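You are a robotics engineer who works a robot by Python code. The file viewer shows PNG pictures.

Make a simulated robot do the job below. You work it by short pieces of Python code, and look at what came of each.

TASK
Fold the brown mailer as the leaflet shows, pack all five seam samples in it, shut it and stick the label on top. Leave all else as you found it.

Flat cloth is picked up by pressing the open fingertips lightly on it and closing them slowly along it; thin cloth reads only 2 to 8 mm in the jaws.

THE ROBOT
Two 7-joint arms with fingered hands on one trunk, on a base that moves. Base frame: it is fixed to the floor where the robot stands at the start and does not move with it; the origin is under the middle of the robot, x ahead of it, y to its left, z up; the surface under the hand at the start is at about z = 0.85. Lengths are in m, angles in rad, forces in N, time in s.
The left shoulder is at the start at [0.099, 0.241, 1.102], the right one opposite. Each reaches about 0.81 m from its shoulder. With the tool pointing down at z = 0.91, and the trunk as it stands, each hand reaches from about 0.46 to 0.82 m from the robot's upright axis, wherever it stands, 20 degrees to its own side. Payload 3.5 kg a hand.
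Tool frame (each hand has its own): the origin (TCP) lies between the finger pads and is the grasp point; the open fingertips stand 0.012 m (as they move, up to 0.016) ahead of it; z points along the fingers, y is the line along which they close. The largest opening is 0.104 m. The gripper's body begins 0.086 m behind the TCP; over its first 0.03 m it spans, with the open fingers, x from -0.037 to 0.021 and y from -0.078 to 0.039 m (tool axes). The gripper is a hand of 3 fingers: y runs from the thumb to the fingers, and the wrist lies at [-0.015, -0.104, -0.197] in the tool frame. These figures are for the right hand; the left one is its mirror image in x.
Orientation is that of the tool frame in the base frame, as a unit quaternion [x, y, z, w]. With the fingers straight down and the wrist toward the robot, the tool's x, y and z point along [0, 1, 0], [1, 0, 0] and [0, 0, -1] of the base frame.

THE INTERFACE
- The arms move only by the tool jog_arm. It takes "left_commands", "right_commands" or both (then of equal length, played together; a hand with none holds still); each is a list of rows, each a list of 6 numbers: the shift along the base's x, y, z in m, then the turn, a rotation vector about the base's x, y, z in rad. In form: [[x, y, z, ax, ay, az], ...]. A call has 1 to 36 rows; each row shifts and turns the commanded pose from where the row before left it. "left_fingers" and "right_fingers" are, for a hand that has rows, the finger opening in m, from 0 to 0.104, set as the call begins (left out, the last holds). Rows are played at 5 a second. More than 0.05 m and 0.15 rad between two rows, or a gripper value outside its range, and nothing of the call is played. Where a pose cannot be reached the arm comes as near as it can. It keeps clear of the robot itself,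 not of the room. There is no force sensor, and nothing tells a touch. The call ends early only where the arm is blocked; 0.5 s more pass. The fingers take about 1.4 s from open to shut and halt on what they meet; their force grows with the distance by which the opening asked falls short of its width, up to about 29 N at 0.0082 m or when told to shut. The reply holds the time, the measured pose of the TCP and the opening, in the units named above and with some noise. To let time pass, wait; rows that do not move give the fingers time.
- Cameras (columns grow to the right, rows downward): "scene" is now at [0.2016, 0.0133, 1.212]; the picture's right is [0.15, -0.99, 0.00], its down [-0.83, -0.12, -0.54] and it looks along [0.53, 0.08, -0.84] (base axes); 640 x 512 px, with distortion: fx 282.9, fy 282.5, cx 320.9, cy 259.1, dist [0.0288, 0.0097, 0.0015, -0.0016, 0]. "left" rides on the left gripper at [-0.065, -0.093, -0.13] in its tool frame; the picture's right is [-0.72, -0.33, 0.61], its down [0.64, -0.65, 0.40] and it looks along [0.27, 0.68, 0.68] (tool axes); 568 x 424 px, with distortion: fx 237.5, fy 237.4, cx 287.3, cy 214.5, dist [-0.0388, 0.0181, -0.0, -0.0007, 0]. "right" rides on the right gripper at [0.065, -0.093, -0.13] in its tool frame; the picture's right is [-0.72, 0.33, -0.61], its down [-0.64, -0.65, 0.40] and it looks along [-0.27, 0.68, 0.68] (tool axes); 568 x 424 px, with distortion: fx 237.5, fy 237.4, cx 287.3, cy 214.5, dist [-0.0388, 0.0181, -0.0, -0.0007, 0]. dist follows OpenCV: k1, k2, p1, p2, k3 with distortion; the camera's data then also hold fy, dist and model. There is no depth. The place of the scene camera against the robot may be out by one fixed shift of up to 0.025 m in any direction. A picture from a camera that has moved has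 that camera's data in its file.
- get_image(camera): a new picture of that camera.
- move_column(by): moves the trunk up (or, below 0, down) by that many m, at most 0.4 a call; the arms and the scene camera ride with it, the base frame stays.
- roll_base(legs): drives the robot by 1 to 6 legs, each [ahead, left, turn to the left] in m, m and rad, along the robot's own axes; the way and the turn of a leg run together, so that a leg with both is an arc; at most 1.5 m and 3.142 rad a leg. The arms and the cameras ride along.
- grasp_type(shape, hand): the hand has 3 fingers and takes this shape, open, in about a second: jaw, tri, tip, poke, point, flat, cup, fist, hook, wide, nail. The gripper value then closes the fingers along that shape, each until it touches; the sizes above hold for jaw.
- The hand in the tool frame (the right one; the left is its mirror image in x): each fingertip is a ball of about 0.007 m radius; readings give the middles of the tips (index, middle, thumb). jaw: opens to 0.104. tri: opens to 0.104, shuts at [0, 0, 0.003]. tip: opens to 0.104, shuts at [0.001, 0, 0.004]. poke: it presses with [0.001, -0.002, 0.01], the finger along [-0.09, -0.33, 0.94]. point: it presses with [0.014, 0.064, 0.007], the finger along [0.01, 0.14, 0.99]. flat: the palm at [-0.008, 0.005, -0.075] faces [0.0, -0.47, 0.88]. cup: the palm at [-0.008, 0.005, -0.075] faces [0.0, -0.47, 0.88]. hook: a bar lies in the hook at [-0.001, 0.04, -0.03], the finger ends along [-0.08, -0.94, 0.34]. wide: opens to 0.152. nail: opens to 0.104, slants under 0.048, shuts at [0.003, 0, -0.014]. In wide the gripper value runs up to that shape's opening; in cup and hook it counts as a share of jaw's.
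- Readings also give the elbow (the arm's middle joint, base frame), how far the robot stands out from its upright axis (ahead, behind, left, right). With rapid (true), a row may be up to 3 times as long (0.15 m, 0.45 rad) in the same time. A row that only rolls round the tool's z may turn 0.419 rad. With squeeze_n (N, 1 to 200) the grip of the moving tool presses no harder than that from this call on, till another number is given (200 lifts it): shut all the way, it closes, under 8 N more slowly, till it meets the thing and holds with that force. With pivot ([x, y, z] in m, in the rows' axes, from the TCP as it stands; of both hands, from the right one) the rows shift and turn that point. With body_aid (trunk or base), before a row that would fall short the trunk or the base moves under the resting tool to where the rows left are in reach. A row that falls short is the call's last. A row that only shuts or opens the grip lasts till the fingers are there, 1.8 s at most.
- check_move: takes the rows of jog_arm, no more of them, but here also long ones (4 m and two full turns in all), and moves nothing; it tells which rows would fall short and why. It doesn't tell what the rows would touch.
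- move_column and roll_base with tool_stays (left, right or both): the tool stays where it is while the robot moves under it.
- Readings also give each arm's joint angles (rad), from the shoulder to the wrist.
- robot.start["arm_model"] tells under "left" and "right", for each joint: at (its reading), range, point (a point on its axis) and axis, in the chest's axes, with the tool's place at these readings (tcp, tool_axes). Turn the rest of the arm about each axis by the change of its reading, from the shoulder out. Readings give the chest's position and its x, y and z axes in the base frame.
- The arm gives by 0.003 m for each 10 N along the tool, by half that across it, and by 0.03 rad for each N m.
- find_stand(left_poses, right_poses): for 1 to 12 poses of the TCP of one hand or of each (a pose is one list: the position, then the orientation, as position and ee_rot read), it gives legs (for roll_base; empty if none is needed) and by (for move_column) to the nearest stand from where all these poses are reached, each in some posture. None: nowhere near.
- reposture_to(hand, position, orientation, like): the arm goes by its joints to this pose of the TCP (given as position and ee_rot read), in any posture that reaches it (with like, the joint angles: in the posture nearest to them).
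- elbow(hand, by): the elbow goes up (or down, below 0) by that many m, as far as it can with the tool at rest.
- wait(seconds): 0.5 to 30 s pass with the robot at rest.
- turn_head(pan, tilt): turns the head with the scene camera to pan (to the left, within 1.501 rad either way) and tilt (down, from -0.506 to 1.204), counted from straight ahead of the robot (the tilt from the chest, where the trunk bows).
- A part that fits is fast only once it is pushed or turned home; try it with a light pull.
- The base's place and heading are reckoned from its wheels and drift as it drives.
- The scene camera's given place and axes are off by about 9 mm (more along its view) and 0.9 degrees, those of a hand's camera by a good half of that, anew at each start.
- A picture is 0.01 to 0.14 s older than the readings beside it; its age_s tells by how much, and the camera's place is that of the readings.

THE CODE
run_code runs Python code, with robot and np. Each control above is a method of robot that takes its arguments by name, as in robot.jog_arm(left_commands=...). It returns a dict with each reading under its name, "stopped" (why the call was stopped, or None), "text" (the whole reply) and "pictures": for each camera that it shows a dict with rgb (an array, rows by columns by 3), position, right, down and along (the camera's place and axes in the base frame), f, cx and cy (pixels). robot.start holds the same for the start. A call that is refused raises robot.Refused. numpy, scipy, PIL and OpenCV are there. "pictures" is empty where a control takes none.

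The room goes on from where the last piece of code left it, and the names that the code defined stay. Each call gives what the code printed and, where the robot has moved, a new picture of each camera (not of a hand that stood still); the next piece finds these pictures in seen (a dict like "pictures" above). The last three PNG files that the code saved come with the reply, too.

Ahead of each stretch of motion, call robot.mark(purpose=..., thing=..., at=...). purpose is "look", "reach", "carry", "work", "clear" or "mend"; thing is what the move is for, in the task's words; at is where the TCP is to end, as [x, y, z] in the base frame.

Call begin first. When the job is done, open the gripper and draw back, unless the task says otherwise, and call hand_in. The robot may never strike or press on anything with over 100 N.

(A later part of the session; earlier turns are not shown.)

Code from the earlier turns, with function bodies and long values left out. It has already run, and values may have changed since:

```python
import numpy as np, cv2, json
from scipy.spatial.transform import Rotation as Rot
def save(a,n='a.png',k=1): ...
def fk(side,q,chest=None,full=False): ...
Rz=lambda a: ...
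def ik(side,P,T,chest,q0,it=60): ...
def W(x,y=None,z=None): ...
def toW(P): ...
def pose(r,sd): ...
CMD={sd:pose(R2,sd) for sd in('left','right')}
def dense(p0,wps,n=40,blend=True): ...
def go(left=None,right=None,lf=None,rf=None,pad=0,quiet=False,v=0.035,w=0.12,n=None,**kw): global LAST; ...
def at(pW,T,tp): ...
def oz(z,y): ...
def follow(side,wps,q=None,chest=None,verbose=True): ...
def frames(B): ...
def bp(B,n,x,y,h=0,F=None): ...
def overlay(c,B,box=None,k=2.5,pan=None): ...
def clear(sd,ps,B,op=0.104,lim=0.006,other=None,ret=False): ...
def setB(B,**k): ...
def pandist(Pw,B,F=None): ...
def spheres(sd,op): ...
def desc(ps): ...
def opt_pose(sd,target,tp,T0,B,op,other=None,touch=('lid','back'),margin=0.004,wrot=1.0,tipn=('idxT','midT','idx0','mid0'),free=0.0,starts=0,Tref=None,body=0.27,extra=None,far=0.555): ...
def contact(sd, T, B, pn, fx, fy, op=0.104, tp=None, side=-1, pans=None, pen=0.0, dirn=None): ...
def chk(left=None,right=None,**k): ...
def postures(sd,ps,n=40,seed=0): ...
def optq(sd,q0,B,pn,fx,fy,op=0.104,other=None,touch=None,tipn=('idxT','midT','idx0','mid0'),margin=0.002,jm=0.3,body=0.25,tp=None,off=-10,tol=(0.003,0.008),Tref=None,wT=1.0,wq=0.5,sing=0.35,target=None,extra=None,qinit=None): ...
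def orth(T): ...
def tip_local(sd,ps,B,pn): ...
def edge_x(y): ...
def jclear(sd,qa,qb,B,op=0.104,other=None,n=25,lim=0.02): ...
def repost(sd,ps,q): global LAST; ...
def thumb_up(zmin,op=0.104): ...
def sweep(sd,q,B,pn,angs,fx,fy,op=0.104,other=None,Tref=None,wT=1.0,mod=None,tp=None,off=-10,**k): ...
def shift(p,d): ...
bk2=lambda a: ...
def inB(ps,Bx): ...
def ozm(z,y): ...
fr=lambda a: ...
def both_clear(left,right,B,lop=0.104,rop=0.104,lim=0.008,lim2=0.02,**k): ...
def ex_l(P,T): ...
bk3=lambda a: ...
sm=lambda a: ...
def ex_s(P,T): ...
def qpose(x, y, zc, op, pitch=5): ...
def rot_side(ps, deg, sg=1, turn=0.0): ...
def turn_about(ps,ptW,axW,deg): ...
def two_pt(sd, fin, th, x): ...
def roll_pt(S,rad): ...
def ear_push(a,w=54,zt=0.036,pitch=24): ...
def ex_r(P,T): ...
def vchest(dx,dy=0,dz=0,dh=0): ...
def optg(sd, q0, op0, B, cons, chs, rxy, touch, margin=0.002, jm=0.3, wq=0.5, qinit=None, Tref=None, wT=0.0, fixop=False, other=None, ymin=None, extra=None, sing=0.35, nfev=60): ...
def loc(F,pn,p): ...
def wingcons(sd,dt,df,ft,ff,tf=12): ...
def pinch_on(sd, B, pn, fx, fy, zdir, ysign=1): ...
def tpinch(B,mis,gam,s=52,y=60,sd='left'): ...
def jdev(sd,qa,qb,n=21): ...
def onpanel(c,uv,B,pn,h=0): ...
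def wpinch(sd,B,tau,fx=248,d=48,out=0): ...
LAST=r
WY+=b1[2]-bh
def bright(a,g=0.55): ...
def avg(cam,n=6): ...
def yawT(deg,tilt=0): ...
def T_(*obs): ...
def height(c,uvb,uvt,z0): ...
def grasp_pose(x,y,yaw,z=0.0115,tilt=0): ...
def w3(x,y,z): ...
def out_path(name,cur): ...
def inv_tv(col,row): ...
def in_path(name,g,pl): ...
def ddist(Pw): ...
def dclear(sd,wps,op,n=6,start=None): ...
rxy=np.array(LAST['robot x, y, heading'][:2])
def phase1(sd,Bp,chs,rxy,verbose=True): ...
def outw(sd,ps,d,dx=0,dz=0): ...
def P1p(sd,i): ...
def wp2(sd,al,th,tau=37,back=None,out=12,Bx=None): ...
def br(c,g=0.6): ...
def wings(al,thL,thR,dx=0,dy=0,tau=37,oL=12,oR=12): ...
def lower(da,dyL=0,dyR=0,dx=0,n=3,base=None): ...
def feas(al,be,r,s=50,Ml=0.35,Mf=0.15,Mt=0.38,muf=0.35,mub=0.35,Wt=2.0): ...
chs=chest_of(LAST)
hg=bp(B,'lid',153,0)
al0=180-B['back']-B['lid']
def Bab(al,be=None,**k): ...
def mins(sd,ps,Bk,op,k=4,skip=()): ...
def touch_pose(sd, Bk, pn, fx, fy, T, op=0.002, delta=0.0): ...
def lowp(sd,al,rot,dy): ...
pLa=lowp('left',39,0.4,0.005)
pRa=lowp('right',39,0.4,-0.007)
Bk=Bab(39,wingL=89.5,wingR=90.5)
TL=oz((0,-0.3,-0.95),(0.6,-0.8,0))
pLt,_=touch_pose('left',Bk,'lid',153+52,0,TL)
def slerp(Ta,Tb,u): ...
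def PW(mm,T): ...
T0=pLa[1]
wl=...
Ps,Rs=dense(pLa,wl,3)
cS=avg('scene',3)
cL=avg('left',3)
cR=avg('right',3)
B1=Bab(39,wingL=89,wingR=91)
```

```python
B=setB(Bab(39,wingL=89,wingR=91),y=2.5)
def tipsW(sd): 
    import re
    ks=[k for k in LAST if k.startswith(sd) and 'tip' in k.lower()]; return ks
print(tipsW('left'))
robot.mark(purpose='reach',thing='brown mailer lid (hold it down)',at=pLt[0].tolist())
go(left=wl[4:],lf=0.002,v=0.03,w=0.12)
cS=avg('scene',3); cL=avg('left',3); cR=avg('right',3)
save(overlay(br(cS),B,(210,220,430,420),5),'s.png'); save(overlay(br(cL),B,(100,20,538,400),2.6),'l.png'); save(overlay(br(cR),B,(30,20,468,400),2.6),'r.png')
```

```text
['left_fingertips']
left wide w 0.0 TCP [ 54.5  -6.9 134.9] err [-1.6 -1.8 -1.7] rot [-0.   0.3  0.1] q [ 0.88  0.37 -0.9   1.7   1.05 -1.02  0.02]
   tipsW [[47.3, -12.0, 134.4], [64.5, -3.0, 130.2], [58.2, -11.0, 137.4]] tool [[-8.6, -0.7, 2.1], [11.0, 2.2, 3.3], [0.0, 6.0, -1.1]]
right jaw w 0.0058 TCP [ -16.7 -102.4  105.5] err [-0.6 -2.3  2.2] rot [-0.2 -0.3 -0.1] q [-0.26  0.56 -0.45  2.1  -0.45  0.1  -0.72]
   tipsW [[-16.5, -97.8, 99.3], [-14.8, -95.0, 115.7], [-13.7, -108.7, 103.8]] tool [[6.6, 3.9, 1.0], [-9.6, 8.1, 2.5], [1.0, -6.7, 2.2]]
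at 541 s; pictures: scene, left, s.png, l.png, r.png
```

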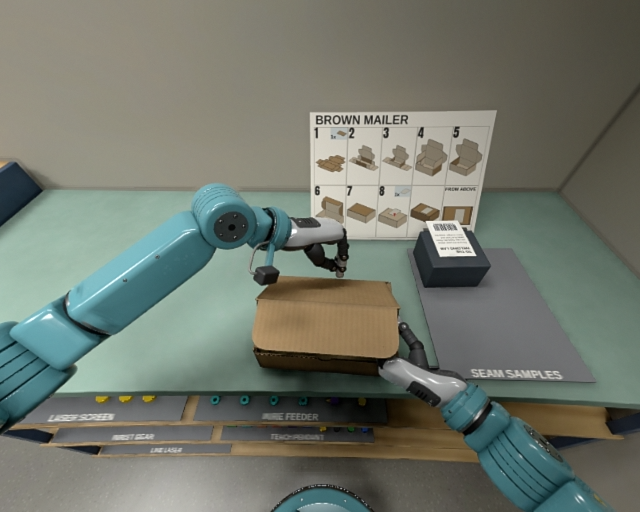

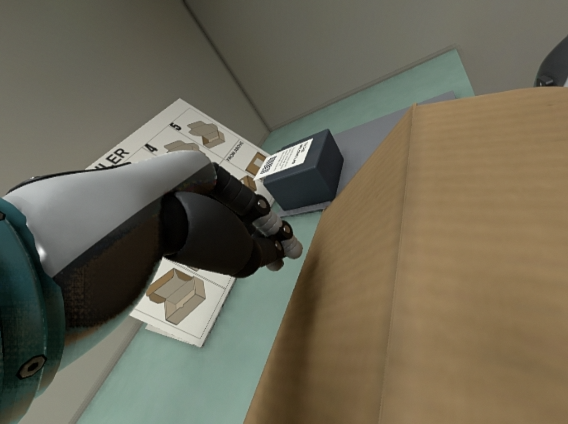

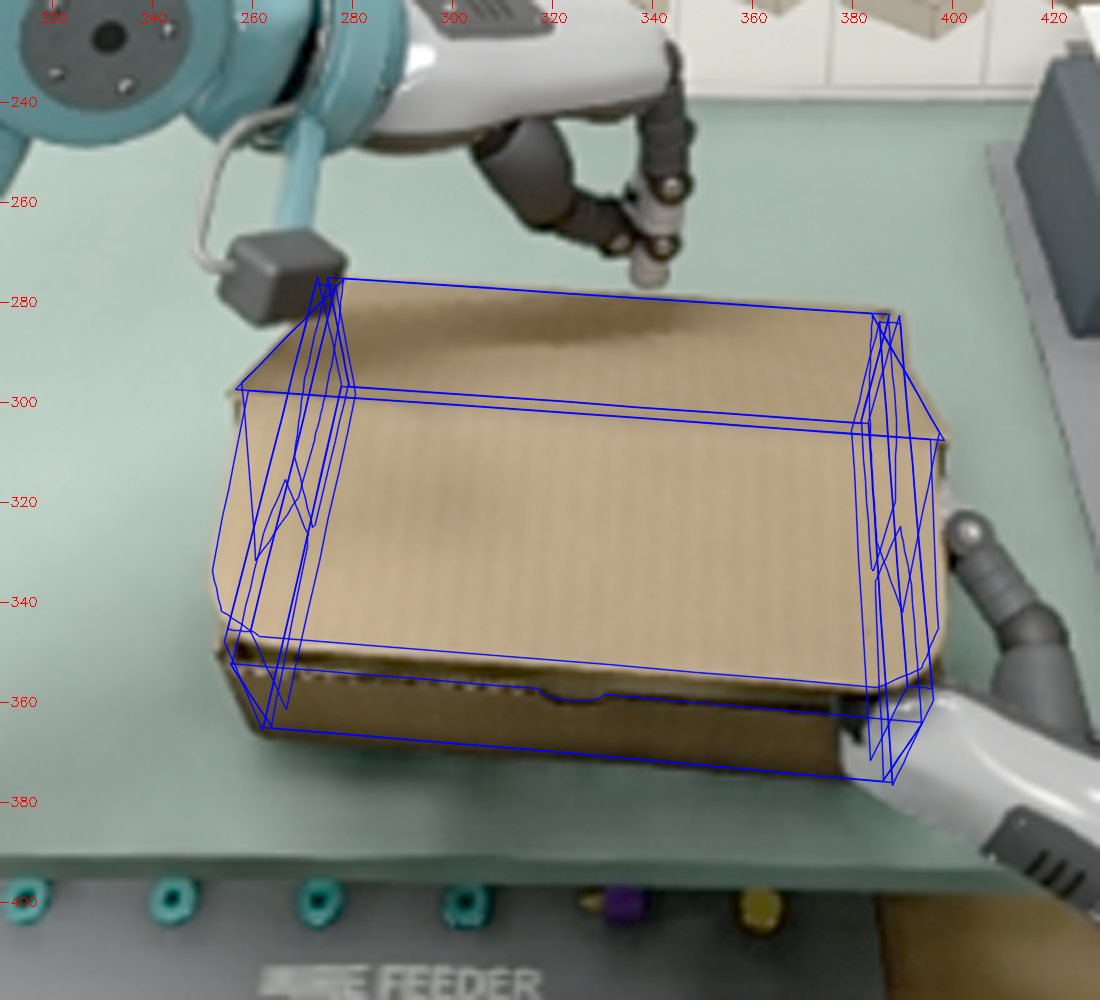

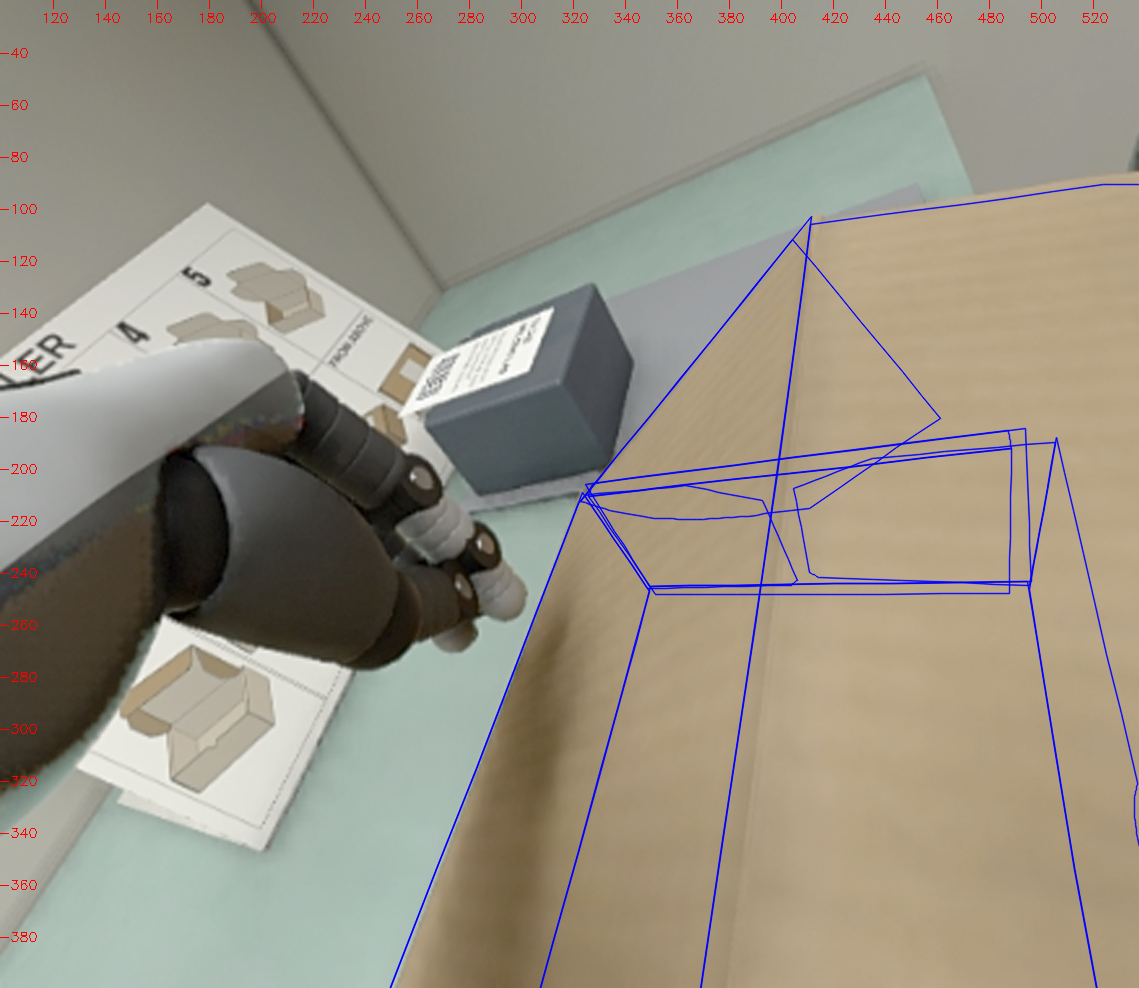

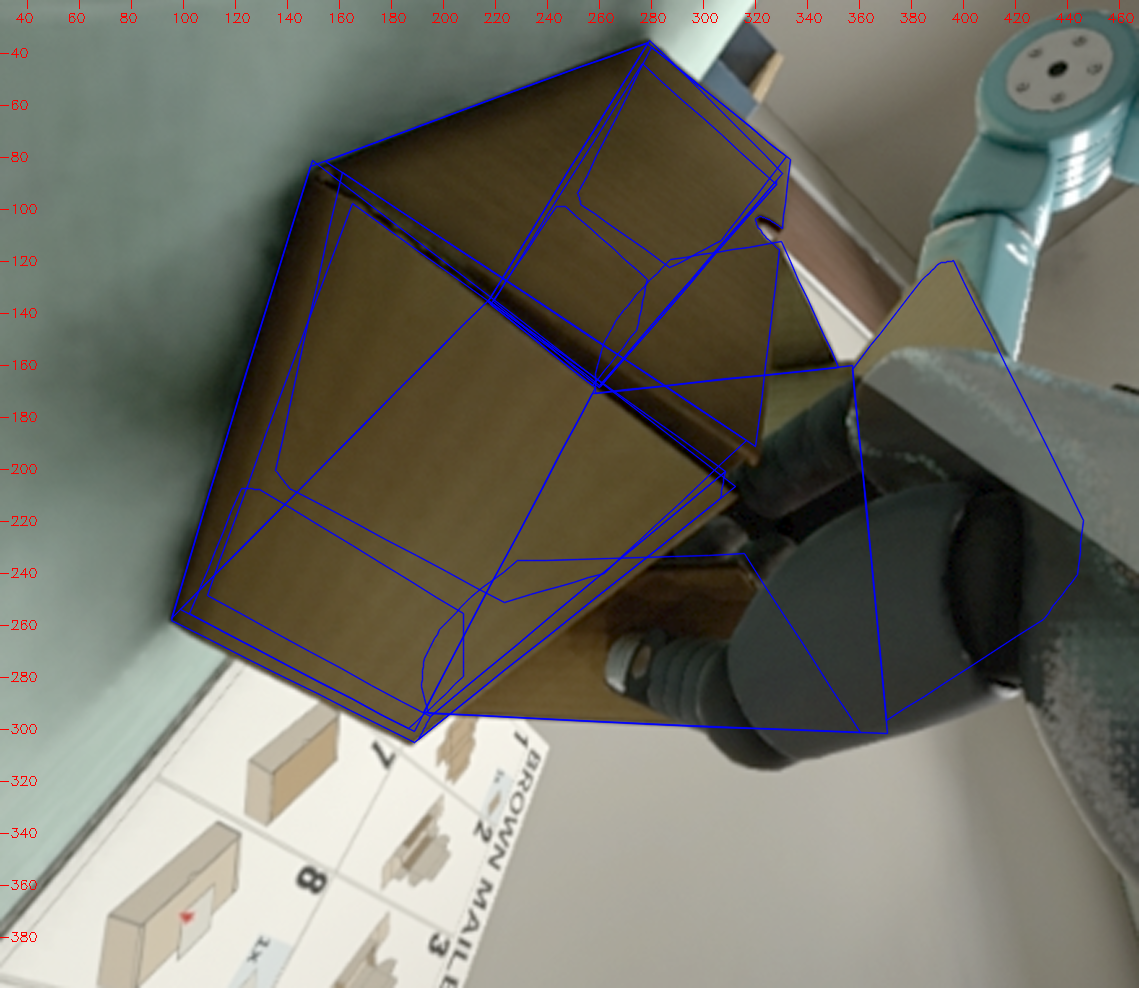

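```python
def tipsT(sd): return np.array(LAST[sd+'_fingertips'])
def tips_now(sd): P,T=pose(LAST,sd); return toW(P+tipsT(sd)@T.T)
TIPL=np.array([[-8.6,-0.7,2.5],[11,2.2,3.3],[0,6,-1.1]])/1000
def touch2(Bk,pn,fx,fy,T,tips,delta=0.0):
    R_,t_=frames(Bk)[pn]; n=R_[:,2]; TW=Rz(-WY)@T; i=int(np.argmax((tips@TW.T)@n))
    return at(bp(Bk,pn,fx,fy)-n*(0.0088-delta),T,tips[i])
p=touch2(B,'lid',153+52,0,TL,TIPL,0.0008); print(desc(p))
robot.mark(purpose='work',thing='brown mailer lid (hold it down)',at=p[0].tolist())
go(left=[p],v=0.007,pad=1)
F=frames(B); print([loc(F,'lid',t).round(1) for t in tips_now('left')])
cL=avg('left',3); save(overlay(br(cL),B,(200,120,420,340),4),'l.png')
```

```text
('P', [50.0, 8.0, 119.0], 'z', [-0.0, -0.3, -0.95], 'y', [0.62, -0.75, 0.24])
left wide w 0.0 TCP [ 48.6   6.9 118.1] err [-1.1 -0.9 -1. ] rot [-0.1  0.2  0.1] q [ 0.83  0.41 -0.89  1.72  1.06 -0.99 -0.02]
   tipsW [[43.0, 1.8, 117.9], [59.9, 10.7, 113.6], [53.2, 3.5, 119.9]] tool [[-7.4, 0.3, 1.8], [11.9, 3.1, 3.1], [1.2, 5.8, -0.7]]
right jaw w 0.006 TCP [ -17.2 -102.3  103.7] err [-1.1 -2.1  0.4] rot [-0.3 -0.1 -0. ] q [-0.27  0.56 -0.45  2.1  -0.45  0.1  -0.72]
   tipsW [[-16.2, -95.8, 95.6], [-15.3, -94.8, 113.9], [-14.2, -108.5, 102.0]] tool [[8.6, 5.5, 2.2], [-9.6, 8.1, 2.5], [1.0, -6.7, 2.2]]
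[array([204.5,  -0.7,  -8.1]), array([188.7,   8.2, -15.4]), array([197.9,   1. , -16.1])]
at 544 s; pictures: scene, left, l.png
```

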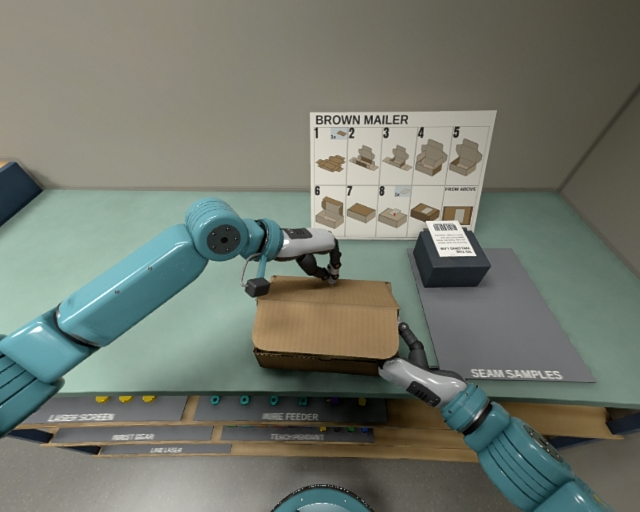

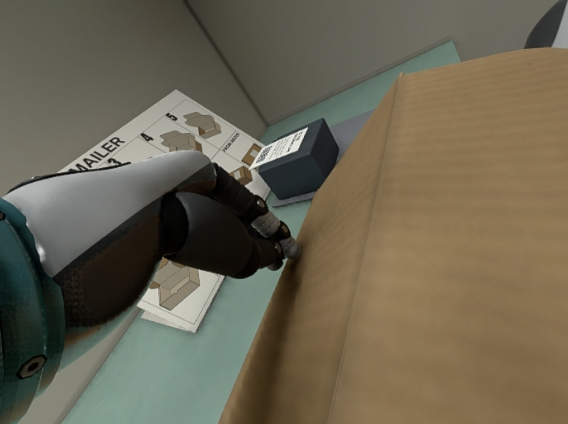

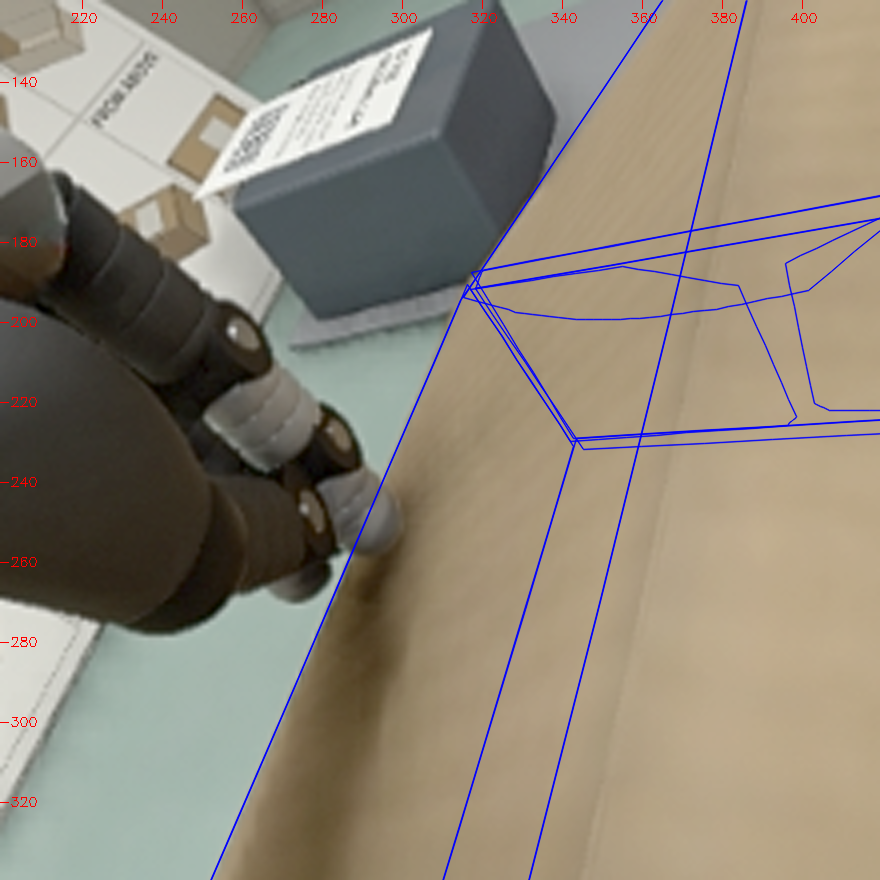

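```python
B=setB(Bab(38,wingL=89,wingR=91),y=2.0)
TIPR=TIPL*[-1,1,1]
def mins2(sd,ps,Bk,tips,k=3):
    # tips replaced by the measured bunch
    nm,Cn,rs=spheres(sd,0.0); Cn=Cn.copy(); nm=list(nm)
    for j,a in enumerate(('idx','mid','th')):
        i=nm.index(a+'T'); d=tips[j]-Cn[i]
        for m,n_ in enumerate(nm):
            if n_.startswith(a): Cn[m]+=d*np.clip(1+ (Cn[m][2]-0.003)/0.08,0,1)
    dd=pandist(toW(ps[0]+Cn@ps[1].T),Bk); return sorted([(round(float((v-rs).min())*1000,1),n,nm[int((v-rs).argmin())]) for n,v in dd.items()])[:k]
seq=[(38,52),(37.5,65),(36.5,78),(35,90),(33,103),(28,104),(23.5,102)]
for Ta,Tb in [(oz((0.45,0.45,-0.77),(-0.6,0.78,0.1)),oz((0.82,0.45,-0.35),(-0.55,0.78,-0.3))),(oz((0.5,0.35,-0.79),(-0.5,0.85,0.05)),oz((0.85,0.35,-0.4),(-0.45,0.85,-0.22)))]:
    q=np.array([0.6,0.92,-0.9,2.43,0.6,-0.76,-0.7])
    for al,be in seq:
        T=slerp(Ta,Tb,min(1,(be-52)/51) if al>30 else 1); Bk=Bab(al,be); p=touch2(Bk,'tuck',301+48,0,T,TIPR); q,e=ik('right',p[0],p[1],chs,q,200)
        print('  ',al,q.round(2),round(e,4),mins2('right',p,Bk,TIPR,2),(toW(p[0])*1000).round(),np.linalg.norm(fk('right',q,chs,True)[2][5][:2]-rxy).round(3))
    print()
```

```text
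38 [ 0.95  0.77 -1.14  2.3   1.28 -0.84 -1.02] 0.0002 [(-0.2, 'tuck', 'idxT'), (31.4, 'lid', 'midT')] [-83.   5. 175.] 0.359
   37.5 [ 0.89  0.78 -1.18  2.36  1.04 -0.82 -1.02] 0.0 [(-0.2, 'tuck', 'idxT'), (30.4, 'lid', 'midT')] [-83.   5. 163.] 0.337
   36.5 [ 0.81  0.78 -1.21  2.4   0.8  -0.79 -1.04] 0.0 [(-0.2, 'tuck', 'idxT'), (29.4, 'lid', 'midT')] [-81.   5. 150.] 0.318
   35 [ 0.73  0.78 -1.24  2.4   0.57 -0.75 -1.08] 0.0 [(-0.2, 'tuck', 'idxT'), (28.5, 'lid', 'midT')] [-78.   5. 138.] 0.303
   33 [ 0.63  0.78 -1.26  2.38  0.34 -0.69 -1.14] 0.0 [(-0.2, 'tuck', 'idxT'), (27.5, 'lid', 'midT')] [-72.   5. 126.] 0.291
   28 [ 0.6   0.78 -1.27  2.35  0.31 -0.66 -1.15] 0.0 [(-0.2, 'tuck', 'idxT'), (20.9, 'front', 'idx0')] [-74.   5. 113.] 0.289
   23.5 [ 0.57  0.77 -1.27  2.33  0.28 -0.63 -1.15] 0.0 [(-0.2, 'tuck', 'idxT'), (10.7, 'front', 'idx0')] [-77.   5. 101.] 0.286

   38 [ 0.89  0.7  -1.08  2.36  1.06 -0.98 -0.79] 0.0 [(-0.2, 'tuck', 'idxT'), (30.0, 'lid', 'midT')] [-83.   5. 174.] 0.337
   37.5 [ 0.83  0.71 -1.13  2.41  0.84 -0.96 -0.81] 0.0 [(-0.2, 'tuck', 'idxT'), (28.8, 'lid', 'midT')] [-83.   5. 163.] 0.316
   36.5 [ 0.75  0.72 -1.17  2.44  0.62 -0.92 -0.84] 0.0 [(-0.2, 'tuck', 'idxT'), (27.6, 'lid', 'midT')] [-81.   5. 150.] 0.299
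   35 [ 0.66  0.73 -1.21  2.43  0.41 -0.87 -0.89] 0.0 [(-0.2, 'tuck', 'idxT'), (26.5, 'lid', 'midT')] [-77.   5. 138.] 0.286
   33 [ 0.57  0.73 -1.23  2.4   0.2  -0.79 -0.94] 0.0 [(-0.2, 'tuck', 'idxT'), (25.6, 'lid', 'midT')] [-71.   5. 126.] 0.275
   28 [ 0.49  0.77 -1.24  2.35  0.12 -0.69 -0.94] 0.0 [(-0.2, 'tuck', 'midT'), (3.4, 'front', 'idx0')] [-78.  -5.  96.] 0.274
   23.5 [ 0.46  0.76 -1.25  2.33  0.09 -0.66 -0.94] 0.0 [(-4.1, 'front', 'idxT'), (-0.2, 'tuck', 'midT')] [-81.  -5.  85.] 0.272
at 544 s; pictures: none, as the robot has not moved
```

```python
TRa=oz((0.45,0.45,-0.77),(-0.6,0.78,0.1)); TRb=oz((0.82,0.45,-0.35),(-0.55,0.78,-0.3))
pR0=CMD['right']; T0=pR0[1]; pRt=touch2(B,'tuck',301+48,0,TRa,TIPR)
wr=[shift(pR0,[-0.03,-0.002,0.001]),shift(pR0,[-0.062,-0.004,0.003]),PW([-80,-135,108],slerp(T0,TRa,0.03)),PW([-74,-166,114],slerp(T0,TRa,0.15)),PW([-62,-168,145],slerp(T0,TRa,0.45)),PW([-60,-145,182],slerp(T0,TRa,0.75)),PW([-66,-95,203],slerp(T0,TRa,0.92)),PW([-78,-30,203],TRa),shift(pRt,[-0.003,0,0.016])]
q=follow('right',wr)
Ps,Rs=dense(pR0,wr,3)
for i,(P,T) in enumerate(zip(Ps,Rs.as_matrix())): print(round(i/3,1),mins('right',(P,T),B,0.025,2),clear('right',(P,T),B,0.025,0.03,other=(CMD['left'],0.002))[-1:] )
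print(dclear('right',wr,0.025))
chk(right=wr)
```

```text
[-0.38  0.54 -0.42  2.16 -0.47  0.13 -0.76] 0.0 elbow [-0.44 -0.4   0.16] wrist [-0.23 -0.23  0.12]
[-0.51  0.52 -0.38  2.22 -0.49  0.17 -0.8 ] 0.0 elbow [-0.48 -0.4   0.18] wrist [-0.26 -0.24  0.12]
[-0.57  0.61 -0.29  2.24 -0.44  0.21 -0.75] 0.0001 elbow [-0.48 -0.43  0.2 ] wrist [-0.26 -0.27  0.13]
[-0.58  0.85 -0.22  2.3  -0.34  0.17 -0.61] 0.0001 elbow [-0.44 -0.48  0.24] wrist [-0.24 -0.31  0.15]
[-0.24  1.38 -0.42  2.41 -0.11  0.03 -0.31] 0.0001 elbow [-0.33 -0.55  0.34] wrist [-0.19 -0.33  0.23]
[ 2.15  1.34 -2.56  2.42 -0.8   0.16  0.91] 0.0002 elbow [-0.25 -0.54  0.43] wrist [-0.13 -0.32  0.31]
[ 2.2   1.05 -2.48  2.38 -0.66  0.17  1.09] 0.0002 elbow [-0.19 -0.49  0.48] wrist [-0.1  -0.26  0.35]
[ 2.15  0.76 -2.38  2.35 -0.57  0.04  1.21] 0.0 elbow [-0.13 -0.43  0.5 ] wrist [-0.09 -0.19  0.35]
[ 2.11  0.59 -2.37  2.33 -0.53 -0.1   1.23] 0.0001 elbow [-0.1  -0.38  0.51] wrist [-0.1  -0.16  0.34]
0.0 [(6.1, 'wingR', 'thT'), (8.2, 'tuck', 'palm0')] [('innerR', 'thT', 16.5)]
0.3 [(6.9, 'wingR', 'thT'), (7.6, 'tuck', 'palm0')] [('innerR', 'thT', 17.1)]
0.7 [(7.7, 'wingR', 'thT'), (10.9, 'tuck', 'palm0')] [('innerR', 'thT', 17.8)]
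1.0 [(8.5, 'wingR', 'thT'), (13.0, 'stripR', 'thT')] [('innerR', 'thT', 18.4)]
1.3 [(9.2, 'wingR', 'thT'), (13.9, 'stripR', 'thT')] [('innerR', 'thT', 19.3)]
1.7 [(11.1, 'wingR', 'thT'), (14.7, 'stripR', 'thT')] [('innerR', 'thT', 20.3)]
2.0 [(15.6, 'stripR', 'thT'), (16.2, 'front', 'idx0')] [('innerR', 'thT', 21.2)]
2.3 [(16.2, 'wingR', 'idxT'), (16.8, 'front', 'idx0')] [('innerR', 'idxT', 17.8)]
2.7 [(14.4, 'stripR', 'idxT'), (15.4, 'wingR', 'idxT')] [('innerR', 'idxT', 16.3)]
3.0 [(15.1, 'stripR', 'idxT'), (16.1, 'sideR', 'idxT')] [('innerR', 'idxT', 18.3)]
3.3 [(18.7, 'stripR', 'idxT'), (19.2, 'sideR', 'idxT')] [('innerR', 'idxT', 24.4)]
3.7 [(25.5, 'stripR', 'idxT'), (25.6, 'sideR', 'idxT')] [('stripR', 'idxT', 25.5)]
4.0 [(33.3, 'tuck', 'mid2'), (33.5, 'sideR', 'idx0')] []
4.3 [(30.2, 'tuck', 'mid2'), (40.4, 'wingR', 'idxT')] []
4.7 [(29.8, 'tuck', 'mid2'), (40.7, 'wingR', 'midT')] [('tuck', 'mid2', 29.8)]
5.0 [(33.3, 'tuck', 'mid2'), (40.7, 'wingR', 'midT')] []
5.3 [(32.1, 'tuck', 'mid0'), (35.4, 'lid', 'midT')] []
5.7 [(26.4, 'tuck', 'midT'), (29.5, 'lid', 'midT')] [('tuck', 'midT', 26.4)]
6.0 [(23.7, 'tuck', 'idxT'), (28.7, 'lid', 'midT')] [('tuck', 'idxT', 23.7)]
6.3 [(16.0, 'tuck', 'idxT'), (29.0, 'lid', 'midT')] [('tuck', 'idxT', 16.0)]
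6.7 [(20.2, 'tuck', 'idxT'), (26.3, 'lid', 'thT')] [('tuck', 'idxT', 20.2)]
7.0 [(23.7, 'tuck', 'thT'), (24.7, 'lid', 'thT')] [('tuck', 'thT', 23.7)]
7.3 [(23.0, 'tuck', 'thT'), (26.2, 'lid', 'thT')] [('tuck', 'thT', 23.0)]
7.7 [(23.9, 'tuck', 'thT'), (28.4, 'lid', 'thT')] [('tuck', 'thT', 23.9)]
8.0 [(24.7, 'tuck', 'thT'), (31.0, 'lid', 'thT')] [('tuck', 'thT', 24.7)]
8.3 [(21.3, 'tuck', 'thT'), (30.3, 'lid', 'thT')] [('tuck', 'thT', 21.3)]
8.7 [(17.8, 'tuck', 'thT'), (30.1, 'lid', 'thT')] [('tuck', 'thT', 17.8)]
9.0 [(14.4, 'tuck', 'thT'), (30.5, 'lid', 'thT')] [('tuck', 'thT', 14.4)]
((150, 'thT'), 0.0)
every row is in reach
at 544 s; pictures: scene
```

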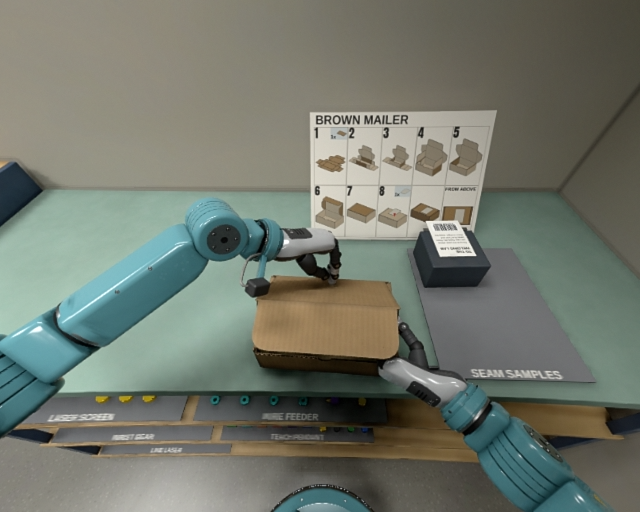

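```python
Tm1=oz((0.93,0.02,-0.36),(-0.02,1,0.05)); Tm2=oz((0.72,0.02,-0.69),(-0.05,1,0.05)); Tm3=oz((0.52,0.12,-0.84),(-0.2,0.97,0.05)); Tm4=oz((0.45,0.32,-0.83),(-0.45,0.88,0.1))
wr=[shift(pR0,[-0.03,-0.002,0.001]),shift(pR0,[-0.062,-0.004,0.003]),PW([-80,-133,107],T0),PW([-66,-160,112],slerp(T0,Tm1,0.25)),PW([-35,-166,125],Tm1),PW([-8,-162,153],Tm2),PW([-12,-140,188],Tm3),PW([-42,-85,204],Tm4),PW([-72,-25,202],TRa),shift(pRt,[-0.003,0,0.016])]
q=follow('right',wr)
Ps,Rs=dense(pR0,wr,2)
for i,(P,T) in enumerate(zip(Ps,Rs.as_matrix())): print(round(i/2,1),mins('right',(P,T),B,0.025,2))
chk(right=wr)
```

```text
[-0.38  0.54 -0.42  2.16 -0.47  0.13 -0.76] 0.0 elbow [-0.44 -0.4   0.16] wrist [-0.23 -0.23  0.12]
[-0.51  0.52 -0.38  2.22 -0.49  0.17 -0.8 ] 0.0 elbow [-0.48 -0.4   0.18] wrist [-0.26 -0.24  0.12]
[-0.58  0.56 -0.29  2.22 -0.46  0.24 -0.78] 0.0 elbow [-0.48 -0.42  0.19] wrist [-0.26 -0.26  0.12]
[-0.57  0.68 -0.24  2.28 -0.39  0.13 -0.69] 0.0001 elbow [-0.47 -0.45  0.21] wrist [-0.25 -0.29  0.14]
[-0.31  0.93 -0.39  2.44 -0.17 -0.37 -0.54] 0.0 elbow [-0.39 -0.49  0.23] wrist [-0.21 -0.27  0.21]
[ 0.36  1.13 -0.66  2.46  0.65 -0.75 -0.57] 0.0 elbow [-0.28 -0.51  0.28] wrist [-0.14 -0.27  0.3 ]
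[ 0.73  1.06 -0.72  2.33  1.29 -0.99 -0.82] 0.0 elbow [-0.22 -0.5   0.29] wrist [-0.08 -0.26  0.36]
[ 0.8   0.93 -0.76  2.3   1.5  -1.04 -1.05] 0.0002 elbow [-0.2  -0.47  0.28] wrist [-0.07 -0.24  0.37]
[ 0.81  0.78 -0.85  2.32  1.42 -1.02 -1.13] 0.0001 elbow [-0.18 -0.43  0.25] wrist [-0.09 -0.19  0.35]
[ 0.8   0.68 -0.92  2.33  1.27 -1.03 -1.04] 0.0001 elbow [-0.17 -0.41  0.24] wrist [-0.1  -0.16  0.34]
0.0 [(6.1, 'wingR', 'thT'), (8.2, 'tuck', 'palm0')]
0.5 [(7.3, 'wingR', 'thT'), (8.8, 'tuck', 'palm0')]
1.0 [(8.5, 'wingR', 'thT'), (13.0, 'stripR', 'thT')]
1.5 [(9.7, 'wingR', 'thT'), (14.3, 'stripR', 'thT')]
2.0 [(15.6, 'stripR', 'thT'), (16.2, 'front', 'idx0')]
2.5 [(15.1, 'stripR', 'idxT'), (15.2, 'wingR', 'idxT')]
3.0 [(14.2, 'stripR', 'idxT'), (15.4, 'sideR', 'idxT')]
3.5 [(18.3, 'stripR', 'idxT'), (18.8, 'sideR', 'idx0')]
4.0 [(23.9, 'tuck', 'mid2'), (26.1, 'sideR', 'idx1')]
4.5 [(18.7, 'tuck', 'mid2'), (26.8, 'wingR', 'idx1')]
5.0 [(18.0, 'tuck', 'mid2'), (19.8, 'wingR', 'mid1')]
5.5 [(9.9, 'lid', 'mid2'), (10.5, 'wingR', 'mid2')]
6.0 [(10.7, 'wingR', 'idx2'), (11.5, 'lid', 'idx2')]
6.5 [(12.7, 'lid', 'idx1'), (14.4, 'wingR', 'idx1')]
7.0 [(18.8, 'lid', 'idx0'), (19.6, 'wingR', 'idxT')]
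7.5 [(12.0, 'tuck', 'idxT'), (12.2, 'lid', 'idxT')]
8.0 [(21.0, 'lid', 'thT'), (21.0, 'tuck', 'thT')]
8.5 [(19.8, 'tuck', 'thT'), (20.5, 'lid', 'thT')]
9.0 [(22.2, 'tuck', 'thT'), (26.2, 'lid', 'thT')]
9.5 [(18.3, 'tuck', 'thT'), (27.4, 'lid', 'thT')]
10.0 [(14.4, 'tuck', 'thT'), (30.5, 'lid', 'thT')]
every row is in reach
at 544 s; pictures: scene
```

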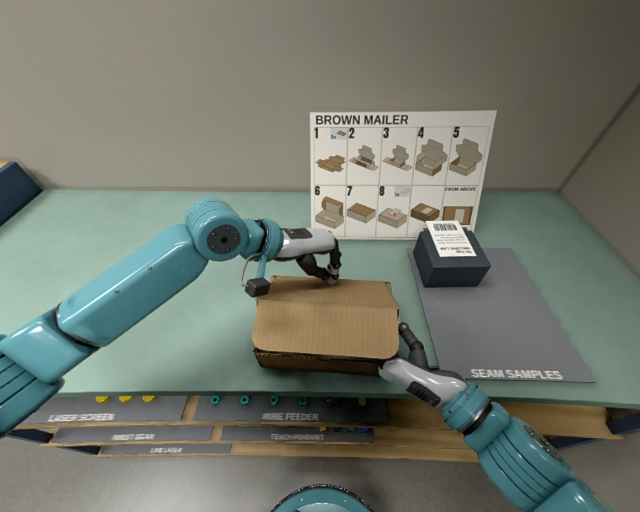

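```python
robot.mark(purpose='clear',thing='right wing of the brown mailer',at=wr[3][0].tolist())
go(right=[shift(pR0,[-0.002,-0.001,0])],rf=0.025,n=2,quiet=True)
go(right=wr[:4],v=0.022,w=0.1)
cS=avg('scene',3); cL=avg('left',3); cR=avg('right',3)
save(overlay(br(cS),B,(210,220,430,420),5),'s.png'); save(overlay(br(cL),B,(130,20,568,400),2.6),'l.png'); save(overlay(br(cR),B,(30,20,468,400),2.6),'r.png')
```

```text
left wide w 0.0 TCP [ 48.9   6.7 118.6] err [-0.8 -1.1 -0.5] rot [-0.1  0.2  0.1] q [ 0.83  0.41 -0.89  1.72  1.06 -0.99 -0.02]
   tipsW [[45.0, 2.3, 117.1], [60.1, 10.3, 113.3], [54.1, 3.5, 120.8]] tool [[-5.4, 0.5, 2.8], [11.9, 3.0, 3.9], [1.7, 6.1, -1.1]]
right jaw w 0.0256 TCP [ -65.  -160.4  111.4] err [ 1.  -0.4 -0.6] rot [-0.4 -0.3  0.1] q [-0.58  0.68 -0.23  2.28 -0.4   0.13 -0.69]
   tipsW [[-63.8, -140.9, 106.2], [-62.6, -140.7, 123.6], [-60.4, -179.5, 108.5]] tool [[6.4, 18.7, 4.0], [-11.0, 20.3, 3.1], [0.9, -19.7, 2.8]]
at 547 s; pictures: scene, right, s.png, l.png, r.png
```

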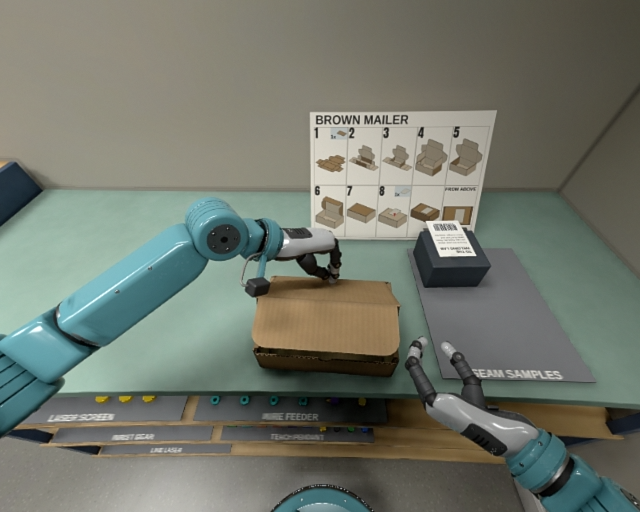

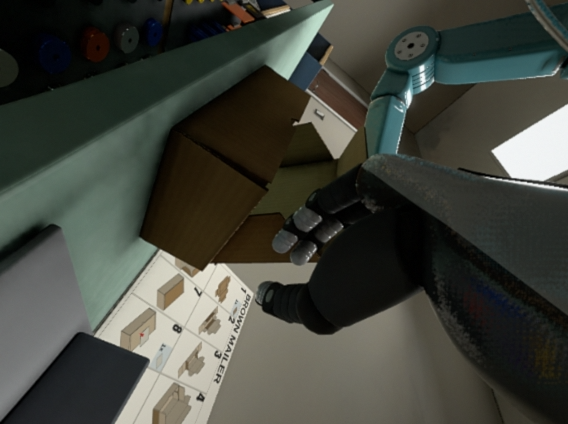

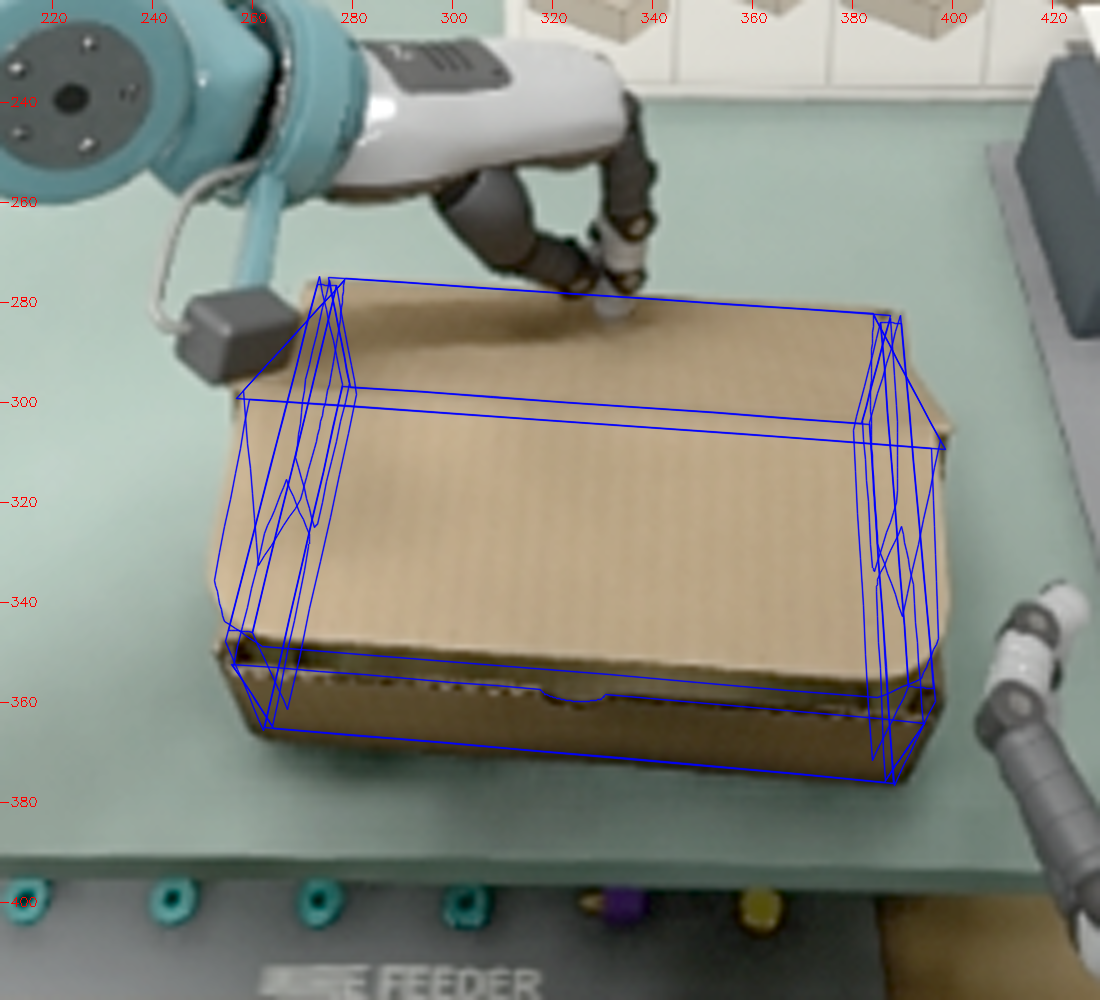

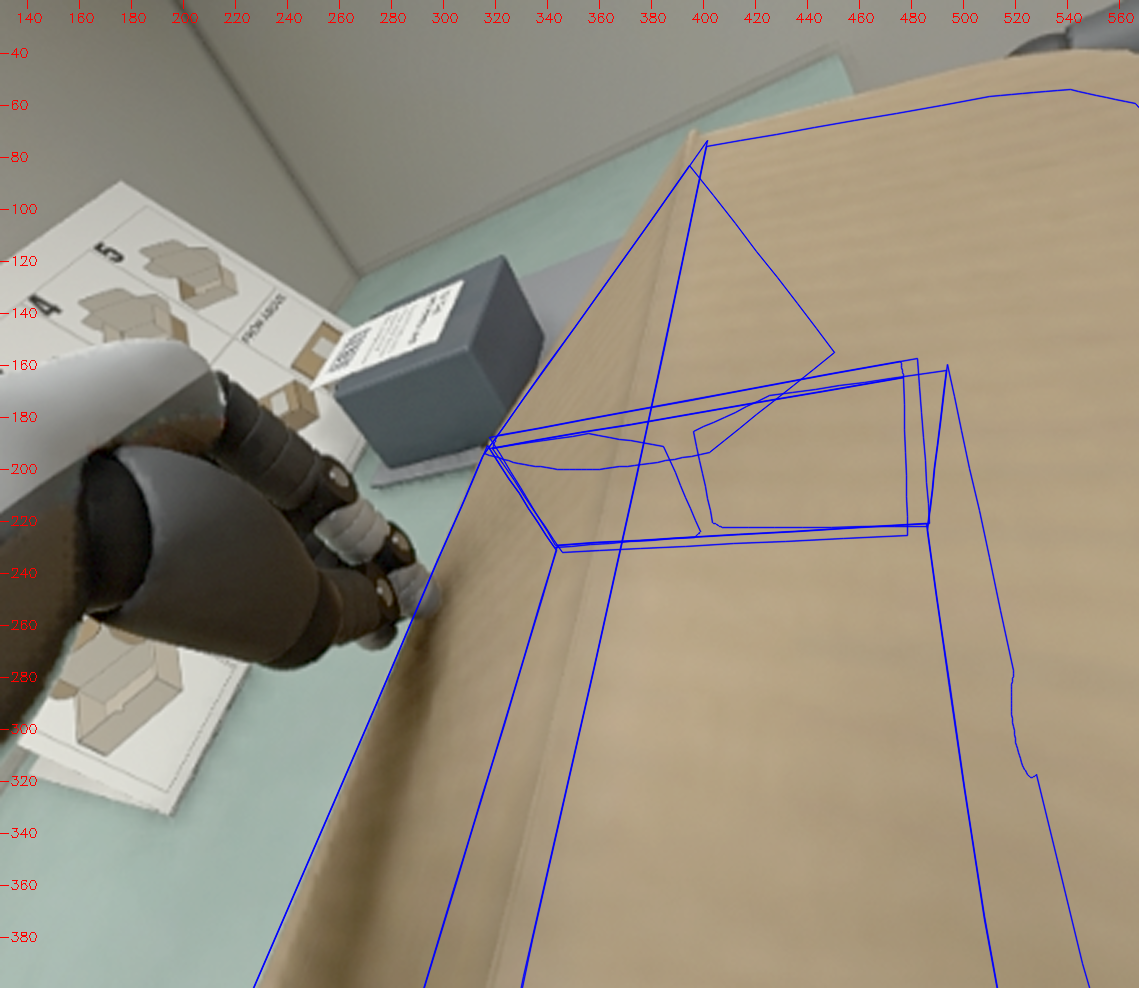

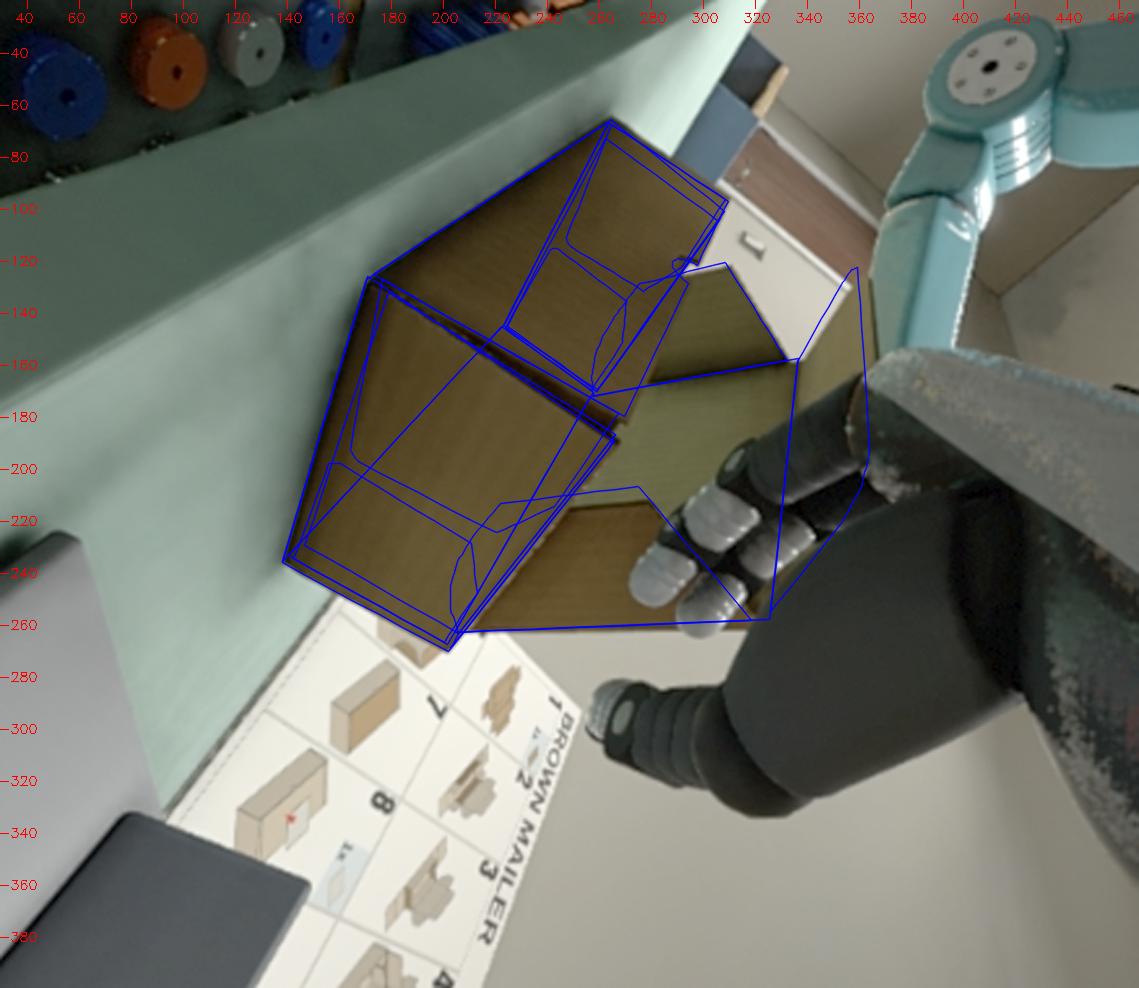

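```python
B=setB(Bab(39.8,wingL=89,wingR=89),y=2.0)
pRt=touch2(B,'tuck',301+48,0,TRa,TIPR)
w2=[wr[4],shift(wr[5],[0,-0.003,0]),shift(wr[6],[0,-0.003,0.004]),shift(wr[7],[0,0,0.006]),shift(wr[8],[0,0,0.005]),shift(pRt,[-0.003,0,0.012])]
robot.mark(purpose='reach',thing='tuck flap of the brown mailer',at=pRt[0].tolist())
go(right=w2,rf=0.002,v=0.03,w=0.11,pad=1)
F=frames(B); print([loc(F,'tuck',t).round(1) for t in tips_now('right')])
cS=avg('scene',3); cL=avg('left',3); cR=avg('right',3)
save(overlay(br(cS),B,(210,220,430,420),5),'s.png'); save(overlay(br(cR),B,(30,20,468,400),2.6),'r.png')
```

```text
left wide w 0.0 TCP [ 48.9   6.8 118.6] err [-0.9 -1.  -0.5] rot [-0.1  0.2  0.1] q [ 0.83  0.41 -0.89  1.72  1.06 -0.99 -0.02]
   tipsW [[45.0, 2.4, 117.1], [60.1, 10.4, 113.3], [54.0, 3.6, 120.8]] tool [[-5.4, 0.5, 2.8], [11.9, 3.0, 3.9], [1.7, 6.1, -1.1]]
right jaw w 0.0 TCP [-83.2   3.3 190.8] err [ 0.2 -1.8 -0.7] rot [-0.2 -0.4 -0. ] q [ 0.82  0.69 -0.93  2.33  1.28 -1.02 -1.04]
   tipsW [[-86.1, 5.0, 184.7], [-77.2, 10.1, 196.7], [-79.3, 2.7, 190.8]] tool [[5.0, 2.5, 4.1], [-10.5, 2.3, 1.3], [-2.3, -2.8, 1.5]]
[array([347.8,   3. , -21.5]), array([336.5,   8.1, -31.2]), array([339.9,   0.7, -26. ])]
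at 550 s; pictures: scene, right, s.png, r.png
```

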